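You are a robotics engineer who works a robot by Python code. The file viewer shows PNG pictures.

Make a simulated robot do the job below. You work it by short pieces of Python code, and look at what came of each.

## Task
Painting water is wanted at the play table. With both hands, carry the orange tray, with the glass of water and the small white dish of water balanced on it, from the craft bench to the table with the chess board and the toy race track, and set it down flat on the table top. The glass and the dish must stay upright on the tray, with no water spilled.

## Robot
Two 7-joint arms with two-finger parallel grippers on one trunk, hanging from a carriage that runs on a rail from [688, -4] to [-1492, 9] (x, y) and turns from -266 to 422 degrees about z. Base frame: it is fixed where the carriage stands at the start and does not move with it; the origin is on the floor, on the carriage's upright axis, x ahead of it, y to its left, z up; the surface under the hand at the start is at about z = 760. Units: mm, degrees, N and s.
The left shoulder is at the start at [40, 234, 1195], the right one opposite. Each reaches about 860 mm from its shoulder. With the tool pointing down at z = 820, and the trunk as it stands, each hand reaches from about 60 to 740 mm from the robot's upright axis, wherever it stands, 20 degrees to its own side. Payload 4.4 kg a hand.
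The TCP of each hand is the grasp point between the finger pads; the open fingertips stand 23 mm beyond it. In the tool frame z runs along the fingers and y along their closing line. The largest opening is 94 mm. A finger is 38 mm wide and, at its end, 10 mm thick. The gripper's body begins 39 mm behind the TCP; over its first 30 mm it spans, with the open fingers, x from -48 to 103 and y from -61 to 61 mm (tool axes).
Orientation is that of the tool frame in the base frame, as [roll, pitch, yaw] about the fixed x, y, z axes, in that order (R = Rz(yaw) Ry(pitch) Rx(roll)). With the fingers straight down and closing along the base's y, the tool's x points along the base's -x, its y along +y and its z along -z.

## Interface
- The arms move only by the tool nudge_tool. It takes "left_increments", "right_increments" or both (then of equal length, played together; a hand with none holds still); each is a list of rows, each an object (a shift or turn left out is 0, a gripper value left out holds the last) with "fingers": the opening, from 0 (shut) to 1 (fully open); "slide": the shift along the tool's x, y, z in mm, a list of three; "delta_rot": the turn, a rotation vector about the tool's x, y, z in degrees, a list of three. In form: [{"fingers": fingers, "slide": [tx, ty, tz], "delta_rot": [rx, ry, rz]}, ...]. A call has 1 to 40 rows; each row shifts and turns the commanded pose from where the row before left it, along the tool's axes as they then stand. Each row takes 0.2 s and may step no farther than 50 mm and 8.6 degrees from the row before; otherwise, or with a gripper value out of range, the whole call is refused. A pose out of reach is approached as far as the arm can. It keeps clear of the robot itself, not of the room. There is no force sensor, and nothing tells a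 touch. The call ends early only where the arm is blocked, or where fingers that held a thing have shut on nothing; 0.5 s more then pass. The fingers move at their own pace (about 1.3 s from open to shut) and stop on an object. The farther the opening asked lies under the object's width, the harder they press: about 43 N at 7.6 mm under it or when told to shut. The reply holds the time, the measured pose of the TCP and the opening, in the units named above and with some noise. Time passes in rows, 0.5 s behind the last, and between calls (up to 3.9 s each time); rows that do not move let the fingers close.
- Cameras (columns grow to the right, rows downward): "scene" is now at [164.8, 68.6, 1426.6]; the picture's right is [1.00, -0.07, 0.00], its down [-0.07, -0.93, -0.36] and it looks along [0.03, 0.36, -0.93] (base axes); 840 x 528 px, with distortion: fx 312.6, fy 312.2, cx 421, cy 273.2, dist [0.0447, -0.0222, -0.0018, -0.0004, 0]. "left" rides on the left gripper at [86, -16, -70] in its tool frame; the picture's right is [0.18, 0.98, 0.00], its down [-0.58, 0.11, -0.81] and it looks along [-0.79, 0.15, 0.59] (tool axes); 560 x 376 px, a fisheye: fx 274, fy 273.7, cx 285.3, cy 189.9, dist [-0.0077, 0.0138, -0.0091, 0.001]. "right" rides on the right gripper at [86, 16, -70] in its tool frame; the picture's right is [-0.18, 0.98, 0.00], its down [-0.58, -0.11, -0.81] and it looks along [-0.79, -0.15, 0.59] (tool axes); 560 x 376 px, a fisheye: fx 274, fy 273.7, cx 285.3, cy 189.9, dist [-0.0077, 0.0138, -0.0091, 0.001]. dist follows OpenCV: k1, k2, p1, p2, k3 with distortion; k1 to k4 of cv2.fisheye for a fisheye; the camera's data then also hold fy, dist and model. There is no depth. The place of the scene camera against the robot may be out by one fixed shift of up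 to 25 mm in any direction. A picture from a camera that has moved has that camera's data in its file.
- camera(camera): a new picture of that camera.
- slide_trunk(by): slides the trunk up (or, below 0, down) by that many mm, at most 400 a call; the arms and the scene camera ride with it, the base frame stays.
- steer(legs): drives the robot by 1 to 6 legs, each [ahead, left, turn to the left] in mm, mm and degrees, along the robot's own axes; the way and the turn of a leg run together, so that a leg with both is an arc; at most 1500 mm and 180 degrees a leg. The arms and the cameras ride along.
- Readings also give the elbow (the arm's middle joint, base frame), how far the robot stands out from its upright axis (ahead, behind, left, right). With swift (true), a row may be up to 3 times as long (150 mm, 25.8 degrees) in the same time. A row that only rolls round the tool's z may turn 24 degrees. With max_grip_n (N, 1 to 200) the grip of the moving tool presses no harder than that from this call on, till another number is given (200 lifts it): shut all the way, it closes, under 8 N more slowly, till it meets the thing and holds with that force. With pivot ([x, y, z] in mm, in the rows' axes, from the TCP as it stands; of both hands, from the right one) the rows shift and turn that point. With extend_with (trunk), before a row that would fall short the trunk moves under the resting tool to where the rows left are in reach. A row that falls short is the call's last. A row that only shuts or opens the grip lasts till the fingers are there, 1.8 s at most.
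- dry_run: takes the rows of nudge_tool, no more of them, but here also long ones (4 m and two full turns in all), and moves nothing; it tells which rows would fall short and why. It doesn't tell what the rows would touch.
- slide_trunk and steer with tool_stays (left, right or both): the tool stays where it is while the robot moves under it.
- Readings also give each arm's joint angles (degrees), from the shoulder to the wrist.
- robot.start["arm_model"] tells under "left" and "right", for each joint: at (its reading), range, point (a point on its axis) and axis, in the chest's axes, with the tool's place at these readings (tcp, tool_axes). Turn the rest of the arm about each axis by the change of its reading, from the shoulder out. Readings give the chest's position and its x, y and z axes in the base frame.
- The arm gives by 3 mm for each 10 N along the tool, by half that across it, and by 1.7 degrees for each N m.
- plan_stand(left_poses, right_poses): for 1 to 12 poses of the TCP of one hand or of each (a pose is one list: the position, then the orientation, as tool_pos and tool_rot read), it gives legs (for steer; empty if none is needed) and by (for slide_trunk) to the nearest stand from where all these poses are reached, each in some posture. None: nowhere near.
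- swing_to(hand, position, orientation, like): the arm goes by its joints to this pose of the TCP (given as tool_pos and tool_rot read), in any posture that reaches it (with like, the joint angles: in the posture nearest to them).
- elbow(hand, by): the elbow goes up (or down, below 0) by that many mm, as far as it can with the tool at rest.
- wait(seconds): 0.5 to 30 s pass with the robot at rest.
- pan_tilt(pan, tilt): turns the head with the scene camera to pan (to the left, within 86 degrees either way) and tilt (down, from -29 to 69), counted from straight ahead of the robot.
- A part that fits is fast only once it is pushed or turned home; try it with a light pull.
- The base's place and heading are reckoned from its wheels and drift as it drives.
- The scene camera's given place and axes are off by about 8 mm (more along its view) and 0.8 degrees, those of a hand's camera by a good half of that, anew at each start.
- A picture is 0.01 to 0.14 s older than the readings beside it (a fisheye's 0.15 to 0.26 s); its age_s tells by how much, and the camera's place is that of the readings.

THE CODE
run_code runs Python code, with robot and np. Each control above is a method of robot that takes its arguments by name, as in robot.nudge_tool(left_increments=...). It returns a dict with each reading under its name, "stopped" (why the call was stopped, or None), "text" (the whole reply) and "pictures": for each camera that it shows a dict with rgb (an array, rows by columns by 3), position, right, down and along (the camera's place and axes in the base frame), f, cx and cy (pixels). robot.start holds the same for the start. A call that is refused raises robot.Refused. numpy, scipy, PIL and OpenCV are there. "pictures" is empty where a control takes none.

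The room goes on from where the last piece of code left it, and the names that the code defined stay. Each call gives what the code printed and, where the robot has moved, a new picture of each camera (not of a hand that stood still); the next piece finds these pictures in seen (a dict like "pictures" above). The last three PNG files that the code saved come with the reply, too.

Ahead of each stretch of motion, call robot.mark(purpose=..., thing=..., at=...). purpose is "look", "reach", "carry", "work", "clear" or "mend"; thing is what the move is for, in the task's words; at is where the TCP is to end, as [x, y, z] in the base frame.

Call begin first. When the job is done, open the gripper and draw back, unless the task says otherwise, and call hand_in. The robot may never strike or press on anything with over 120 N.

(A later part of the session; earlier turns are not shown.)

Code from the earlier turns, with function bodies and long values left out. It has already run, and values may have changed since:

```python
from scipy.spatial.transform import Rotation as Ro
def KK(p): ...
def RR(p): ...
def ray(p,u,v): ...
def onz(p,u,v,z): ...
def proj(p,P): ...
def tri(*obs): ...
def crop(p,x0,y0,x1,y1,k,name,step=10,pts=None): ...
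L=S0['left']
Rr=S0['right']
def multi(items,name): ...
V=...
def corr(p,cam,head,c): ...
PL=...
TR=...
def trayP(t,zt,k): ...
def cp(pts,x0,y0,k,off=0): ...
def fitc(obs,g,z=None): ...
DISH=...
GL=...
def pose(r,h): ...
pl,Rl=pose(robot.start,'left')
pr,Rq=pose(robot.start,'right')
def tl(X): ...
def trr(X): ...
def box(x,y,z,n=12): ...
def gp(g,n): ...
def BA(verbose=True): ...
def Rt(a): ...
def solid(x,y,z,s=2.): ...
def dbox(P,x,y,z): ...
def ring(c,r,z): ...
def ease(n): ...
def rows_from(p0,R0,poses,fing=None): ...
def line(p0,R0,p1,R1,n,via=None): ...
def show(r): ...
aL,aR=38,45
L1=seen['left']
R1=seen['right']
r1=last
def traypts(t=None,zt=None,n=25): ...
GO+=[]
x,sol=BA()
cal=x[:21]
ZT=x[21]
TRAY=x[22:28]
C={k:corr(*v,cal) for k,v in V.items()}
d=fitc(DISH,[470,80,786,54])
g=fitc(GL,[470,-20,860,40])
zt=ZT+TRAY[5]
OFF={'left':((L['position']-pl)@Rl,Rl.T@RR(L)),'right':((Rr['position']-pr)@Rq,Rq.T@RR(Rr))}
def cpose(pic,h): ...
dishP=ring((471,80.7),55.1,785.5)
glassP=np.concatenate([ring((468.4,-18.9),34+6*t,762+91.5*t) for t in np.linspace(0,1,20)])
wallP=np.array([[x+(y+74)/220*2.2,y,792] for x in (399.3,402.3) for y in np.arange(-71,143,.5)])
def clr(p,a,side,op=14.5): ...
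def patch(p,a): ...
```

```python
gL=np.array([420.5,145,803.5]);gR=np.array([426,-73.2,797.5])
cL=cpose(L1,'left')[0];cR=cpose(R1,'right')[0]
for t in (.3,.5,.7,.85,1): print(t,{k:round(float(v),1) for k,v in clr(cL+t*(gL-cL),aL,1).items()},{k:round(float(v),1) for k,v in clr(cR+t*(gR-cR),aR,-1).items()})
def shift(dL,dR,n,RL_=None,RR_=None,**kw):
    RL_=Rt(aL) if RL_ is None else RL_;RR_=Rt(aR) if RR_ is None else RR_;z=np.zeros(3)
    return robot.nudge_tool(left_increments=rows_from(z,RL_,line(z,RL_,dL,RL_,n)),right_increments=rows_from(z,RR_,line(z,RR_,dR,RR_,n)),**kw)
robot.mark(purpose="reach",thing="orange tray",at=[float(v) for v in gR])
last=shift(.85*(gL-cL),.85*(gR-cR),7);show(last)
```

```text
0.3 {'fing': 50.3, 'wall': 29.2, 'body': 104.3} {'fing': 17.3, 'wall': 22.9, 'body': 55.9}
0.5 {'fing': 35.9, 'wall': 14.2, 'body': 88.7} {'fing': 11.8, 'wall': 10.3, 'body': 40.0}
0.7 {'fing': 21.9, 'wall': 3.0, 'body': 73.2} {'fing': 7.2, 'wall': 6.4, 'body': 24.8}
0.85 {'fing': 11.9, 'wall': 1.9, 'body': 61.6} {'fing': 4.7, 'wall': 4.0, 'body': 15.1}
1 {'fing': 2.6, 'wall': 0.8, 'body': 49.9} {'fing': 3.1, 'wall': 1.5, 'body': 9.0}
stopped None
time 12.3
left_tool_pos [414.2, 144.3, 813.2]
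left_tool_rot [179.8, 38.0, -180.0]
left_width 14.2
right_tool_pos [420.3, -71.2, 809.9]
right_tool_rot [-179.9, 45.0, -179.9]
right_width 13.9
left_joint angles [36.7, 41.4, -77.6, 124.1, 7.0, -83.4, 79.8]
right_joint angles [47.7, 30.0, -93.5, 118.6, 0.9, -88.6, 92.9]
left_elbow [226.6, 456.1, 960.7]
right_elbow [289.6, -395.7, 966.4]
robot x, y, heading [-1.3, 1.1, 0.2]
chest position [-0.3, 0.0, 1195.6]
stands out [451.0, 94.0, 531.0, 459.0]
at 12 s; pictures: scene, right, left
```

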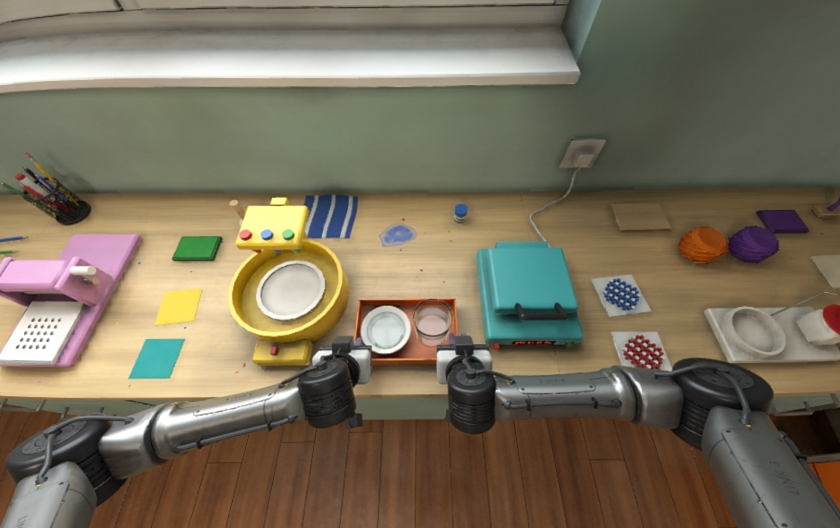

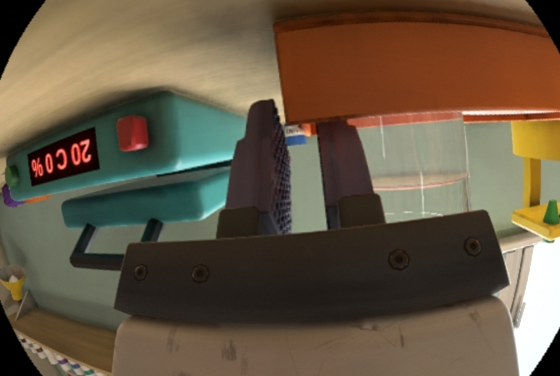

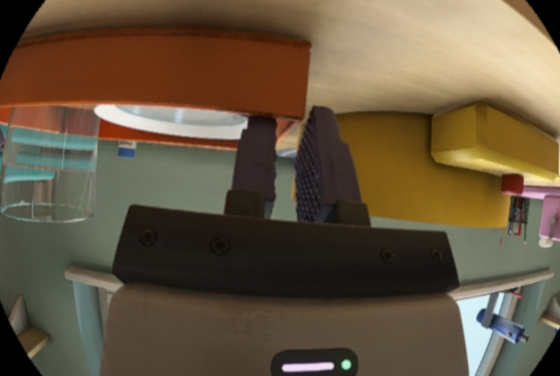

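```python
L2=seen['left'];R2=seen['right'];S5=seen['scene'];r2=last
V.update(L2=(L2,'left',0),R2=(R2,'right',0),S5=(S5,'scene',0.2));C={k:corr(*v,cal) for k,v in V.items()}
print(cpose(L2,'left')[0],cpose(R2,'right')[0],cL+.85*(gL-cL),cR+.85*(gR-cR))
M=np.r_[traypts(),dishP[::10],ring((468.4,-18.9),40,853.6)[::10]]
crop(L2,130,0,400,200,5,'a.png',pts=proj(C['L2'],M))
crop(R2,200,0,500,260,4,'b.png',pts=proj(C['R2'],M))
crop(S5,290,285,520,420,6,'c.png',pts=proj(C['S5'],M))
```

```text
[414.8 145.6 814.1] [419.4 -71.8 809.1] [414.2 144.9 813.4] [419.2 -73.  807.7]
at 12 s; pictures: a.png, b.png, c.png
```

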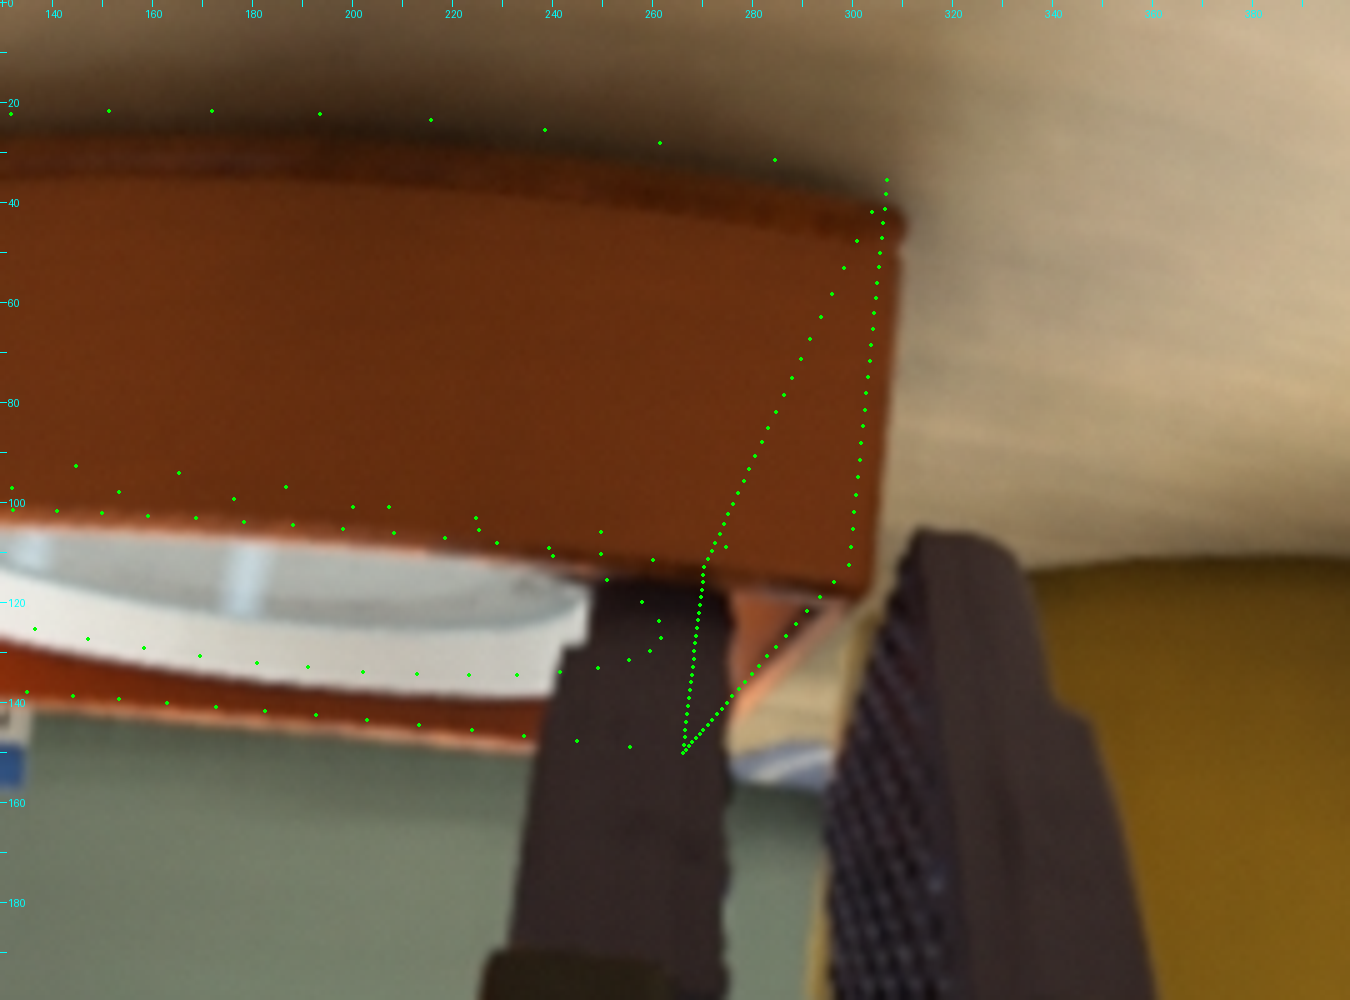

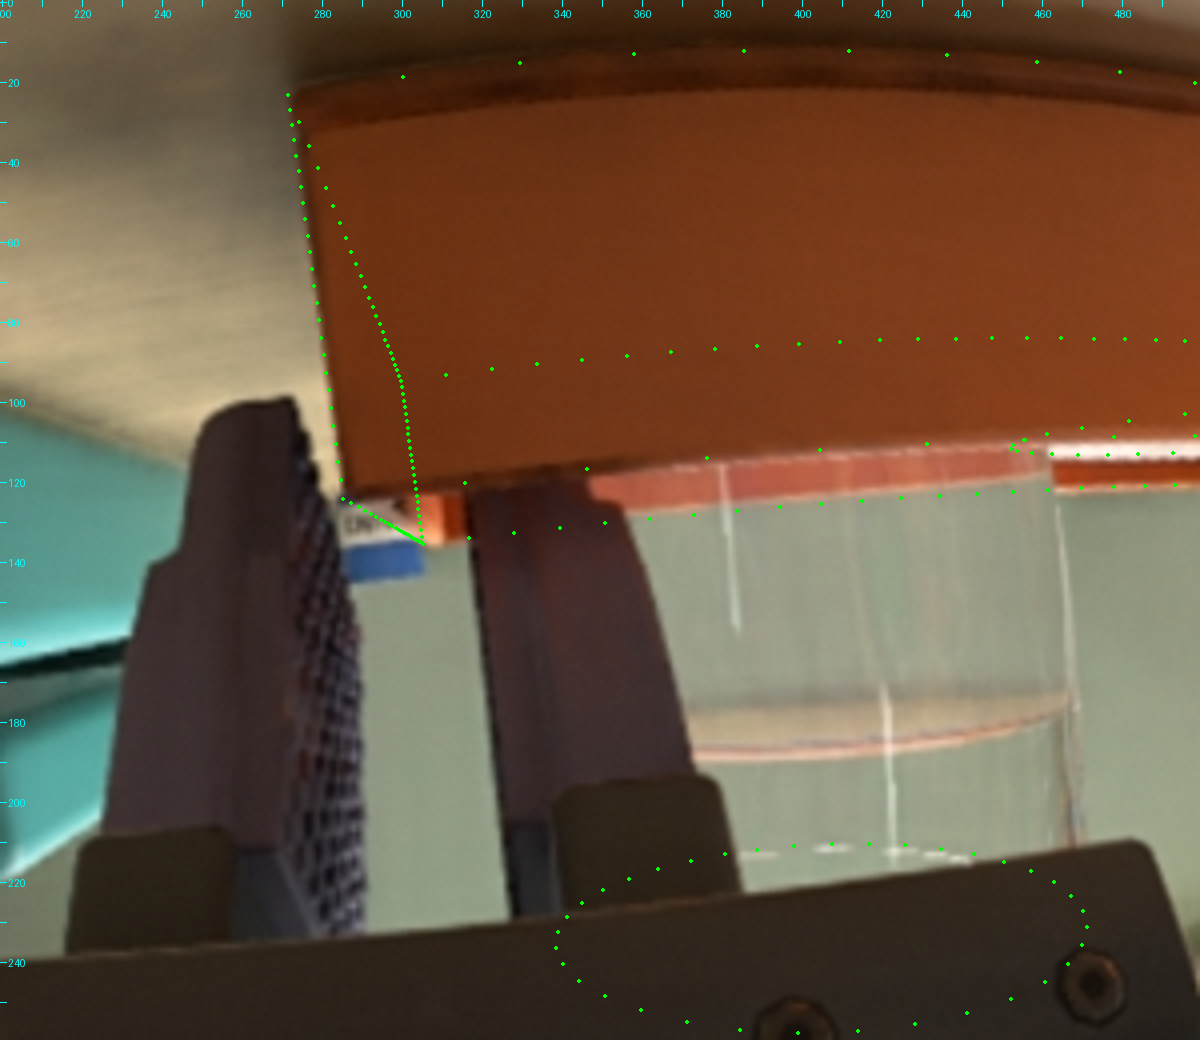

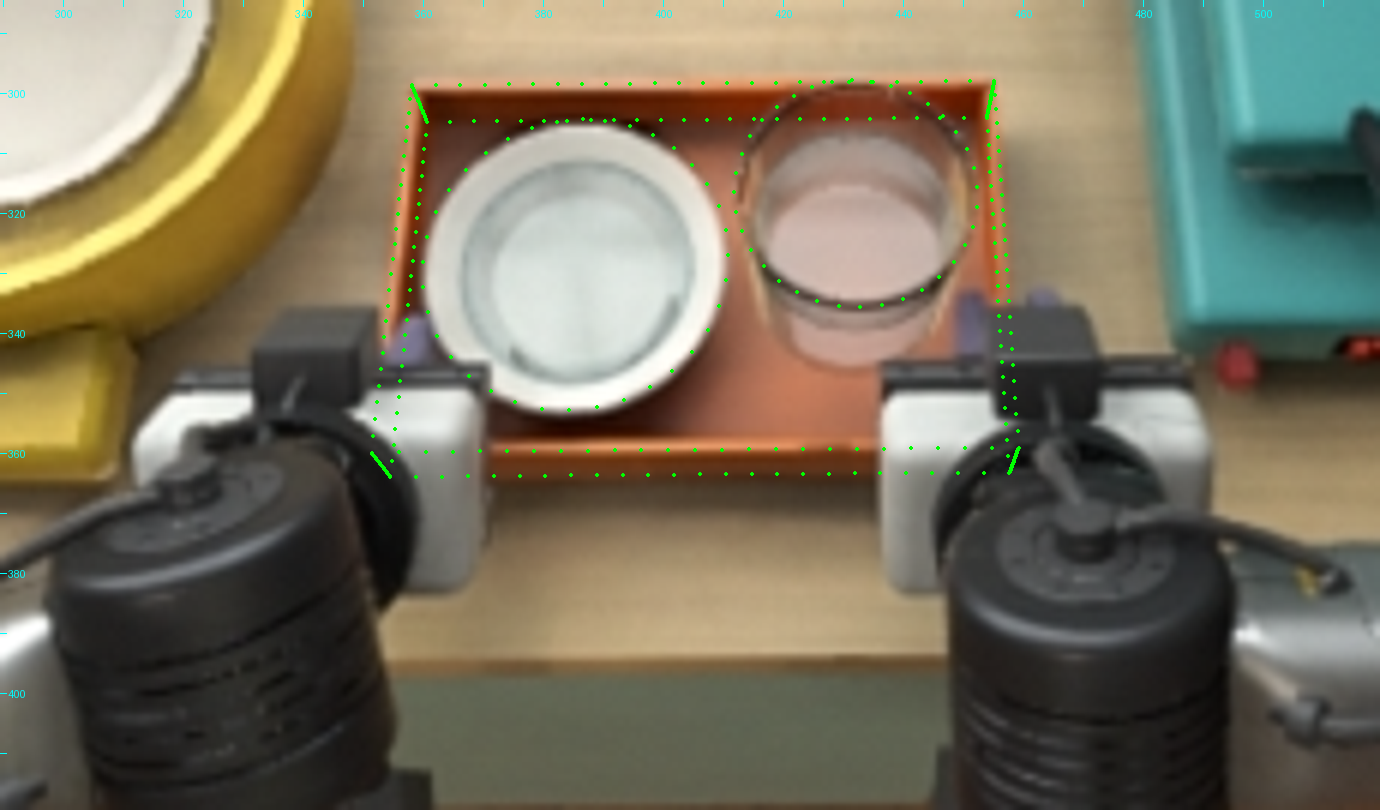

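```python
z=np.zeros(3)
rl=rows_from(z,Rt(aL),line(z,Rt(aL),[5.7,.5,-8.5],Rt(aL),3))+[{}]+[{'fingers':0}]
rr=rows_from(z,Rt(aR),line(z,Rt(aR),[6.3,-1.0,-11.5],Rt(aR),3))+[{}]+[{'fingers':0}]
rl[3]={'slide':[0,0,0]};rr[3]={'slide':[0,0,0]}
last=robot.nudge_tool(left_increments=rl,right_increments=rr);show(last)
```

```text
stopped None
time 13.9
left_tool_pos [420.5, 144.8, 809.1]
left_tool_rot [-179.8, 37.8, 179.8]
left_width 3.6
right_tool_pos [428.5, -71.5, 798.7]
right_tool_rot [180.0, 45.0, 179.7]
right_width 3.7
left_joint angles [36.7, 41.1, -77.4, 122.8, 7.2, -82.0, 79.4]
right_joint angles [47.0, 29.8, -93.4, 116.2, 0.3, -86.5, 93.2]
left_elbow [228.2, 457.6, 957.5]
right_elbow [288.7, -395.0, 962.2]
robot x, y, heading [-1.3, 1.1, 0.2]
chest position [0.2, 0.2, 1195.6]
stands out [458.0, 94.0, 530.0, 457.0]
at 14 s; pictures: scene, right, left
```

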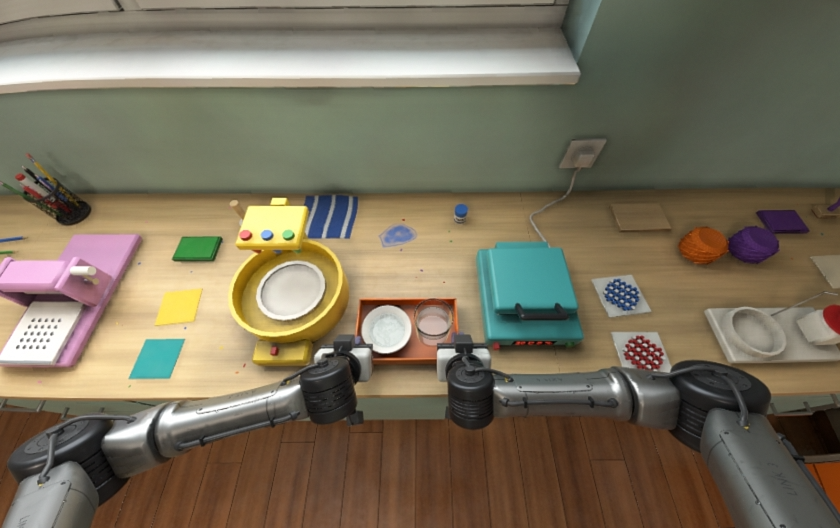

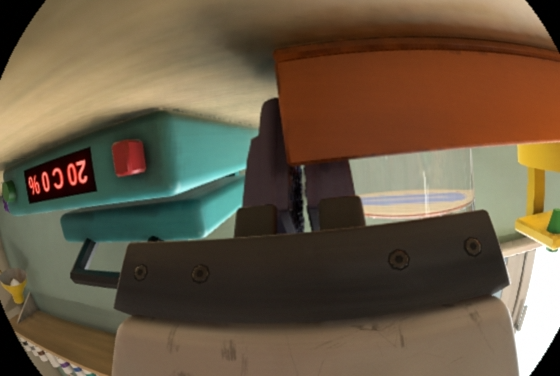

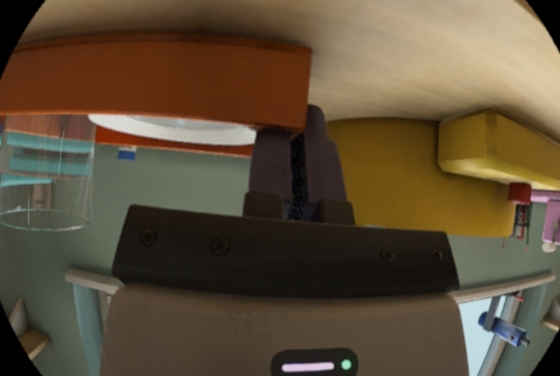

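```python
L3=seen['left'];R3=seen['right'];S6=seen['scene'];r3=last
V.update(L3=(L3,'left',0),R3=(R3,'right',0),S6=(S6,'scene',0.2));C={k:corr(*v,cal) for k,v in V.items()}
print(cpose(L3,'left')[0],cpose(R3,'right')[0]);print(last['text'])
crop(L3,0,0,360,250,4,'a.png',pts=proj(C['L3'],M))
crop(R3,200,0,560,260,4,'b.png',pts=proj(C['R3'],M))
multi([(S5,340,290,470,375,6,dict(pts=proj(C['S5'],M))),(S6,340,290,470,375,6,dict(pts=proj(C['S6'],M)))],'c.png')
```

```text
[419.1 144.3 808.5] [426.6 -73.  797.8]
time: 13.9
left_tool_pos: [420.5, 144.8, 809.1]
left_tool_rot: [-179.8, 37.8, 179.8]
left_width: 3.6
left_joint angles: [36.7, 41.1, -77.4, 122.8, 7.2, -82.0, 79.4]
left_elbow: [228.2, 457.6, 957.5]
right_tool_pos: [428.5, -71.5, 798.7]
right_tool_rot: [180.0, 45.0, 179.7]
right_width: 3.7
right_joint angles: [47.0, 29.8, -93.4, 116.2, 0.3, -86.5, 93.2]
right_elbow: [288.7, -395.0, 962.2]
left joints allow a turn about the tool's z of: [310.0, -170.0]
right joints allow a turn about the tool's z of: [150.0, -320.0]
trunk travel left (down, up): [-332.0, 438.0]
robot x, y, heading: [-1.3, 1.1, 0.2]
stands out: [458.0, 94.0, 530.0, 457.0]
chest position: [0.2, 0.2, 1195.6]
chest axes: [[1.0, 0.0, 0.0003], [0.0, 1.0, 0.0002], [-0.0003, -0.0002, 1.0]]
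head pan, tilt: [0.0, 60.0]
at 14 s; pictures: a.png, b.png, c.png
```

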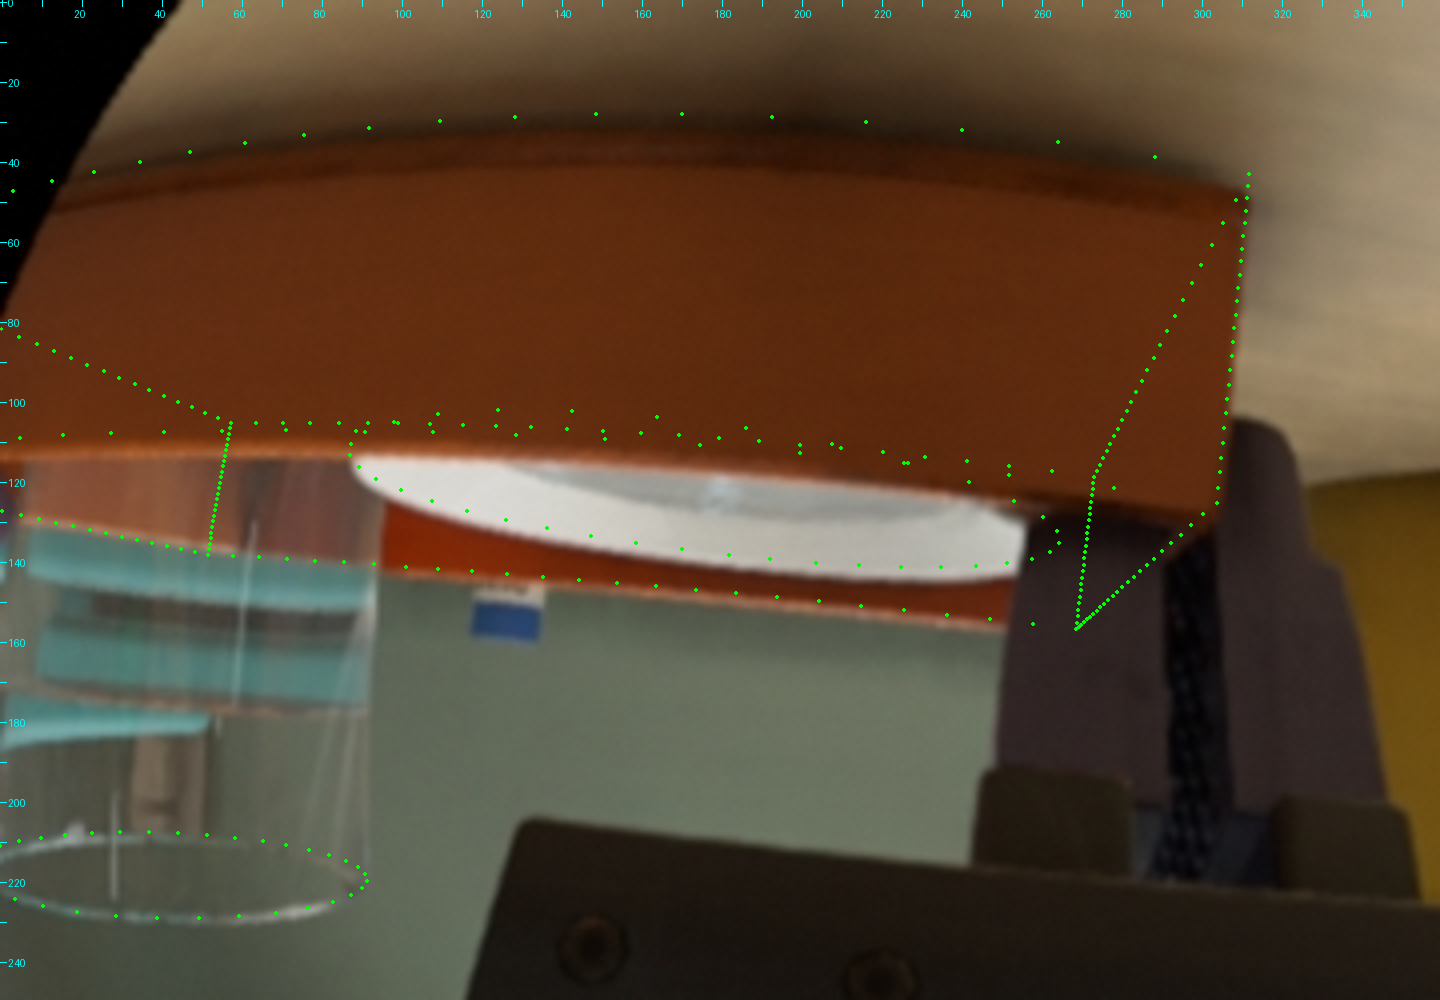

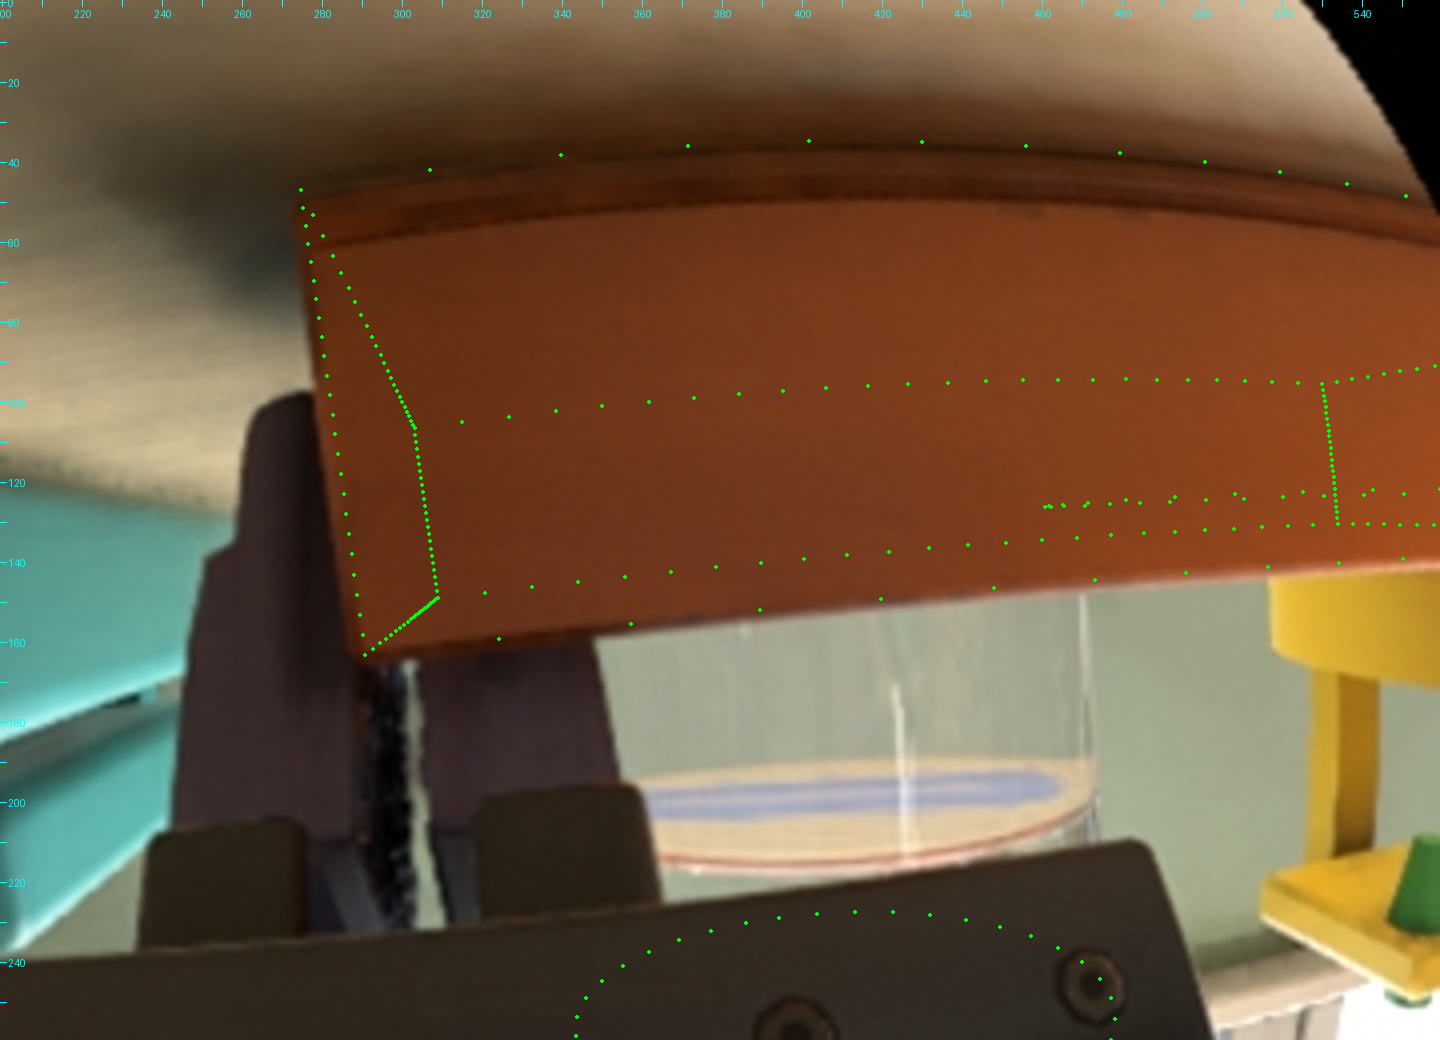

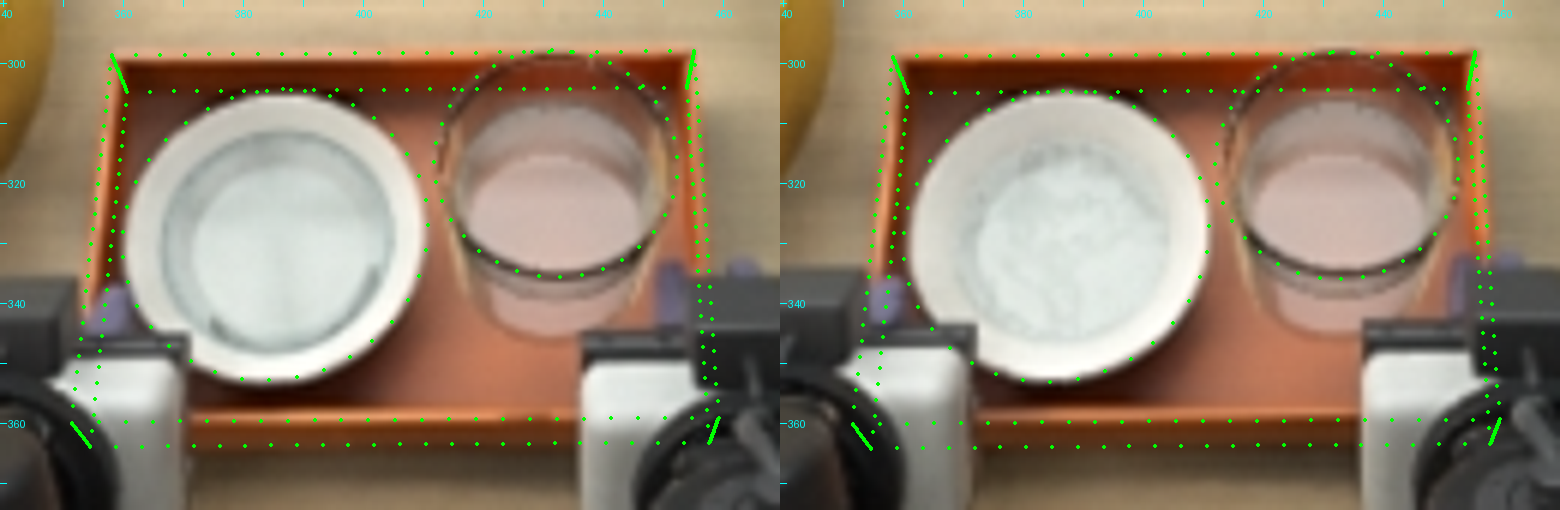

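```python
S7=robot.camera(camera='scene')['pictures']['scene'];L4=robot.camera(camera='left')['pictures']['left'];R4=robot.camera(camera='right')['pictures']['right']
print(cpose(L4,'left')[0],cpose(R4,'right')[0])
multi([(S5,345,292,425,368,9),(S7,345,292,425,368,9)],'c.png')
multi([(L2,80,90,330,170,3),(L4,80,90,330,170,3)],'b.png')
crop(L4,80,80,360,200,5,'a.png')
```

```text
[419.1 144.3 808.6] [426.6 -73.  797.8]
at 14 s; pictures: c.png, b.png, a.png
```

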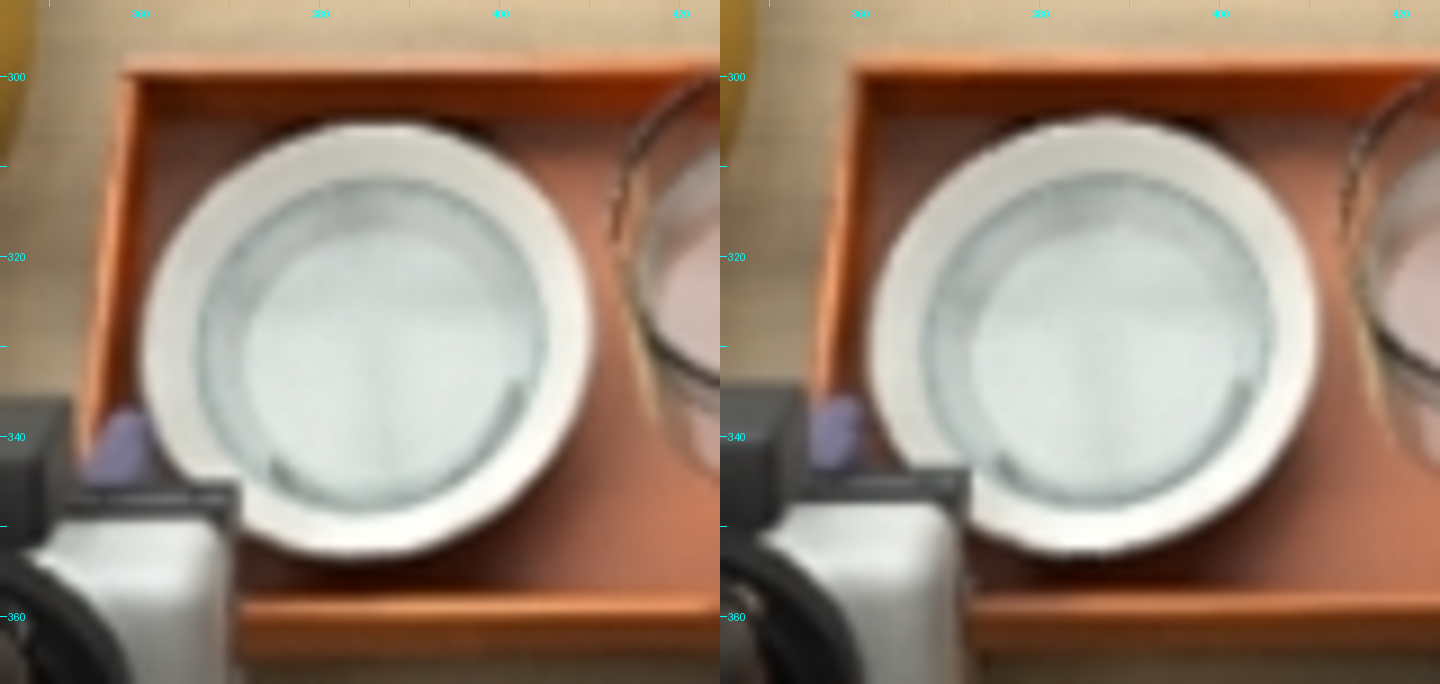

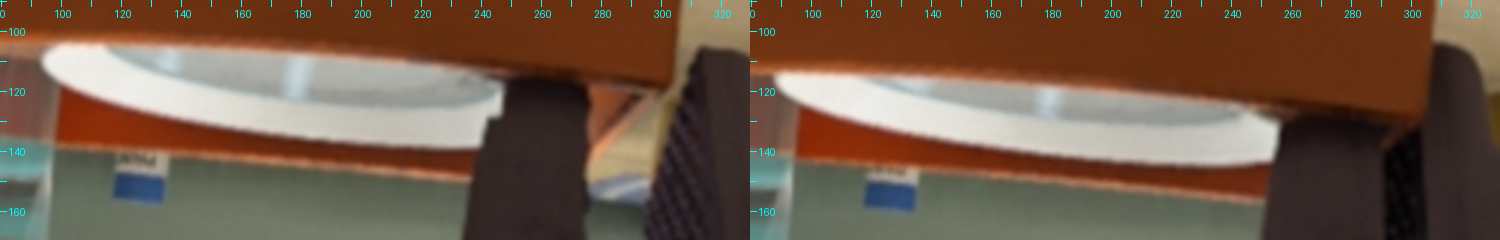

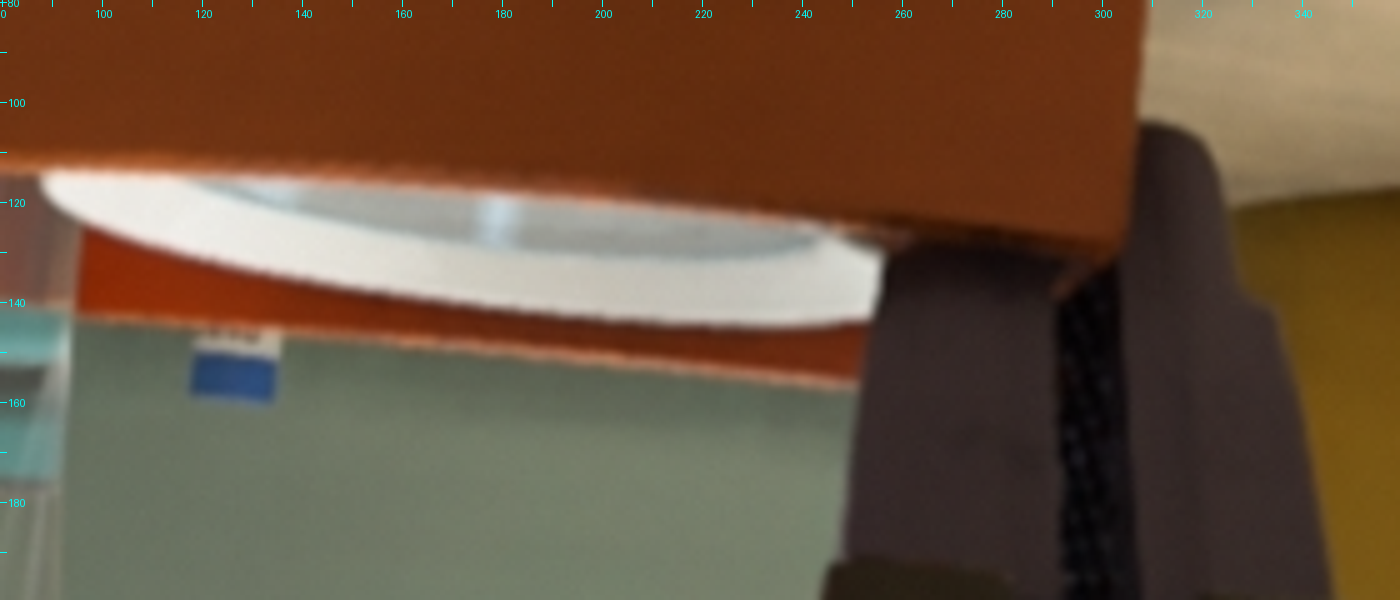

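```python
robot.mark(purpose="carry",thing="orange tray",at=[428,-72,930])
last=shift([0,0,27],[0,0,25],7);show(last)
```

```text
stopped None
time 16.2
left_tool_pos [418.2, 143.9, 829.7]
left_tool_rot [-179.8, 37.4, 179.8]
left_width 3.6
right_tool_pos [427.3, -70.8, 820.1]
right_tool_rot [-179.7, 44.5, 179.9]
right_width 3.5
left_joint angles [38.7, 41.6, -76.9, 125.7, 10.1, -84.8, 79.2]
right_joint angles [49.1, 30.1, -92.7, 119.2, 3.1, -89.2, 92.4]
left_elbow [234.1, 456.4, 964.8]
right_elbow [296.8, -396.8, 972.3]
robot x, y, heading [-1.3, 1.1, 0.2]
chest position [-0.6, 0.0, 1195.3]
stands out [457.0, 94.0, 533.0, 459.0]
at 16 s; pictures: scene, right, left
```

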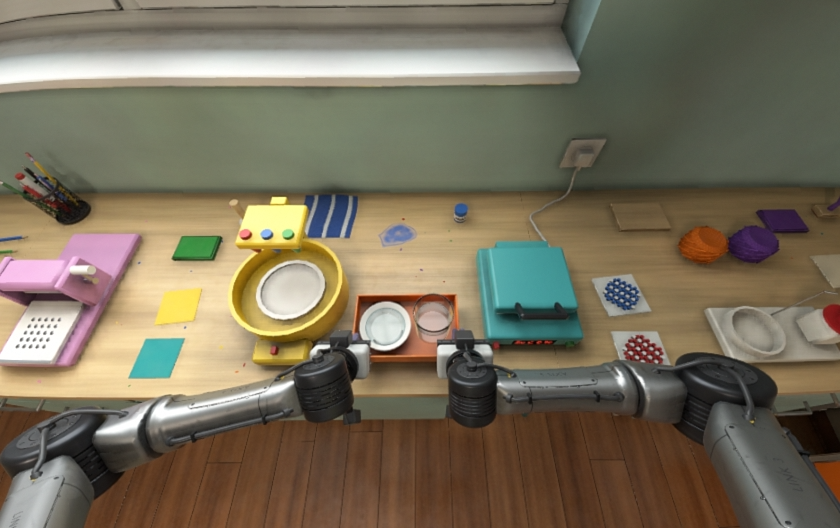

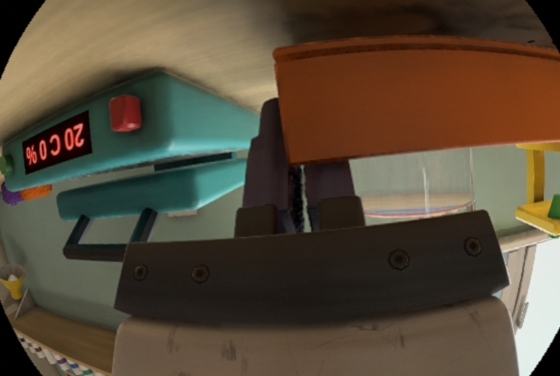

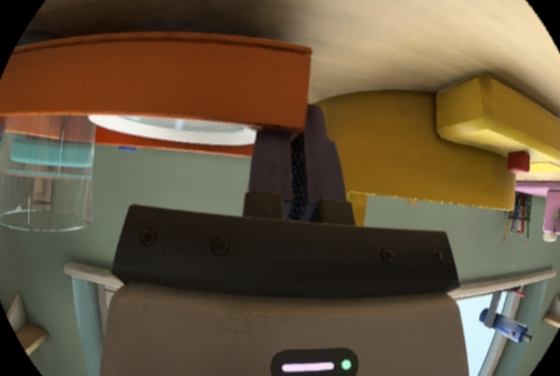

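```python
L5=seen['left'];R5=seen['right']
robot.mark(purpose="carry",thing="orange tray",at=[427,-71,970])
last=robot.slide_trunk(by=150);show(last)
```

```text
stopped None
time 18.6
left_tool_pos [419.1, 143.6, 979.1]
left_tool_rot [-179.7, 37.4, 179.8]
left_width 3.6
right_tool_pos [426.6, -72.4, 970.1]
right_tool_rot [-179.9, 44.5, 179.7]
right_width 3.5
left_joint angles [39.1, 41.7, -77.4, 125.6, 10.1, -84.6, 79.5]
right_joint angles [49.0, 30.1, -92.8, 119.1, 3.0, -89.1, 92.6]
left_elbow [235.2, 459.6, 1114.9]
right_elbow [294.6, -394.7, 1120.3]
robot x, y, heading [-1.3, 1.1, 0.2]
chest position [0.3, 0.9, 1344.8]
stands out [456.0, 94.0, 533.0, 459.0]
at 19 s; pictures: scene, right, left
```

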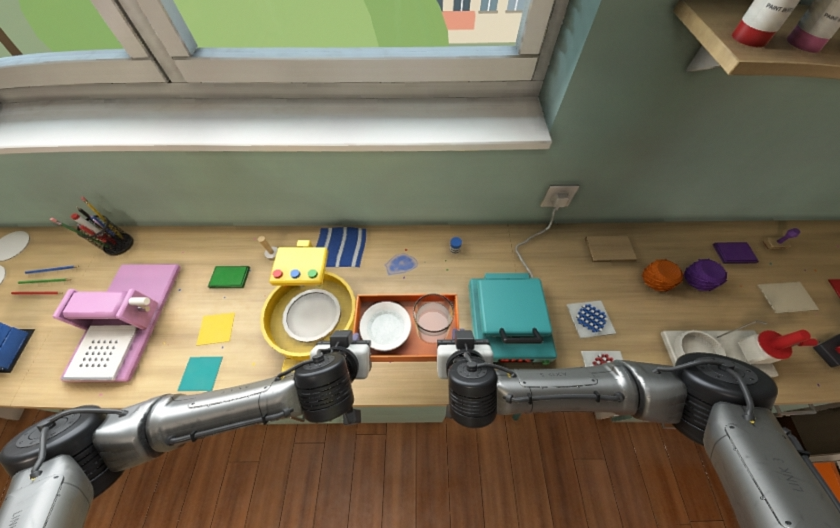

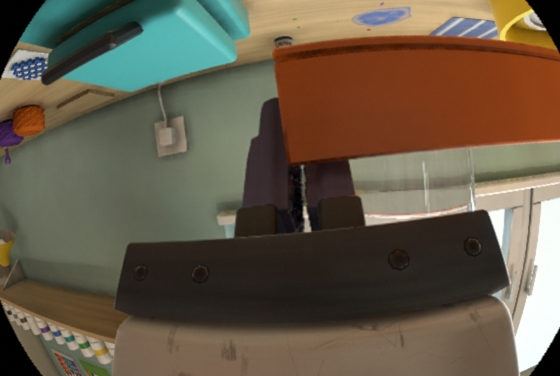

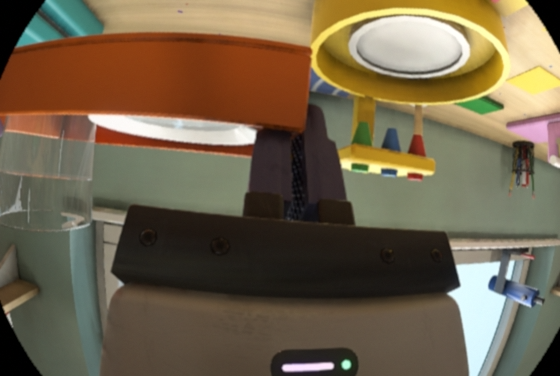

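```python
robot.mark(purpose="carry",thing="orange tray",at=[-427,72,970])
q=robot.camera(camera='scene');print(q['text'][:200]);Sa=q['pictures']['scene']
last=robot.steer(legs=[[0,0,15]]);show(last);print(list(last['pictures']))
Sb=robot.camera(camera='scene')['pictures']['scene']
multi([(Sa,340,285,470,370,6),(Sb,340,285,470,370,6)],'c.png')
```

```text
taken
stopped None
time 20.3
left_tool_pos [365.9, 248.1, 979.1]
left_tool_rot [-179.6, 37.4, -164.8]
left_width 3.6
right_tool_pos [431.4, 42.2, 970.3]
right_tool_rot [-179.9, 44.5, -165.1]
right_width 3.5
left_joint angles [39.1, 41.7, -77.3, 125.7, 10.2, -84.7, 79.5]
right_joint angles [49.0, 30.2, -92.8, 119.2, 3.1, -89.1, 92.5]
left_elbow [105.7, 506.4, 1115.7]
right_elbow [386.3, -304.8, 1121.3]
robot x, y, heading [4.6, 0.5, 15.1]
chest position [0.7, 0.5, 1344.8]
stands out [457.0, 94.0, 533.0, 460.0]
[]
at 21 s; pictures: scene, right, left, c.png
```

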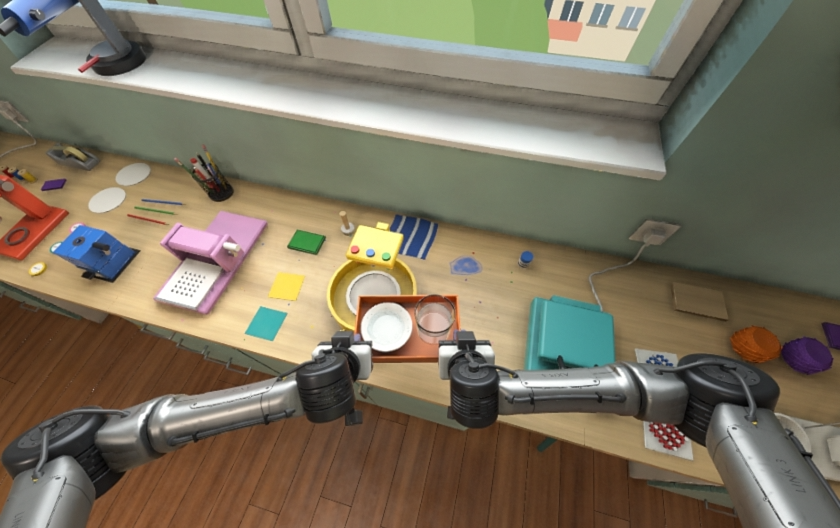

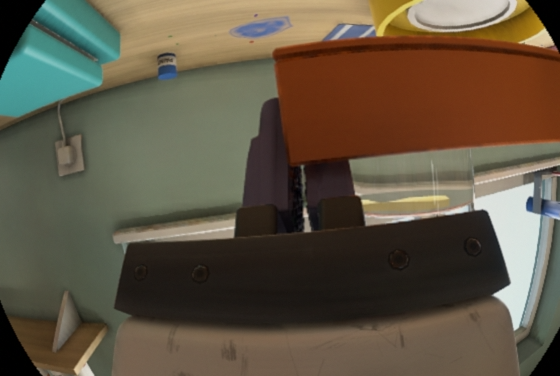

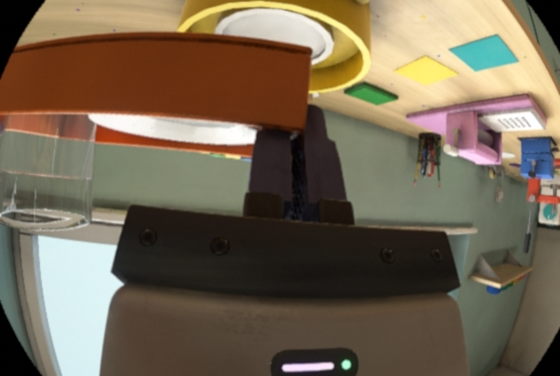

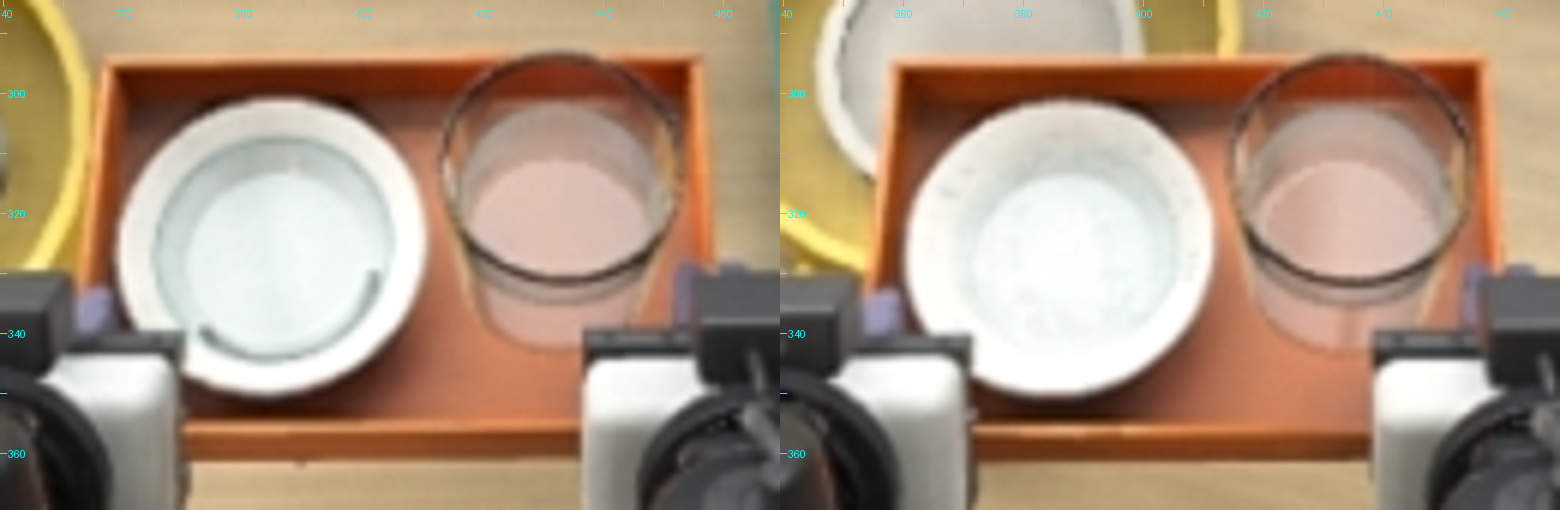

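```python
Sc=robot.camera(camera='scene')['pictures']['scene'];Lc=robot.camera(camera='left')['pictures']['left']
multi([(Sa,350,290,420,365,7),(seen['scene'],350,290,420,365,7),(Sc,350,290,420,365,7)],'c.png')
crop(seen['left'],0,90,280,240,5,'a.png');crop(Lc,0,90,280,240,5,'b.png')
print(last['text'])
```

```text
time: 20.3
left_tool_pos: [365.9, 248.1, 979.1]
left_tool_rot: [-179.6, 37.4, -164.8]
left_width: 3.6
left_joint angles: [39.1, 41.7, -77.3, 125.7, 10.2, -84.7, 79.5]
left_elbow: [105.7, 506.4, 1115.7]
right_tool_pos: [431.4, 42.2, 970.3]
right_tool_rot: [-179.9, 44.5, -165.1]
right_width: 3.5
right_joint angles: [49.0, 30.2, -92.8, 119.2, 3.1, -89.1, 92.5]
right_elbow: [386.3, -304.8, 1121.3]
trunk travel left (down, up): [-482.0, 288.0]
robot x, y, heading: [4.6, 0.5, 15.1]
stands out: [457.0, 94.0, 533.0, 460.0]
chest position: [0.7, 0.5, 1344.8]
chest axes: [[0.9651, 0.2618, -0.0003], [-0.2618, 0.9651, -0.0004], [0.0002, 0.0005, 1.0]]
head pan, tilt: [0.0, 60.0]
at 21 s; pictures: c.png, a.png, b.png
```

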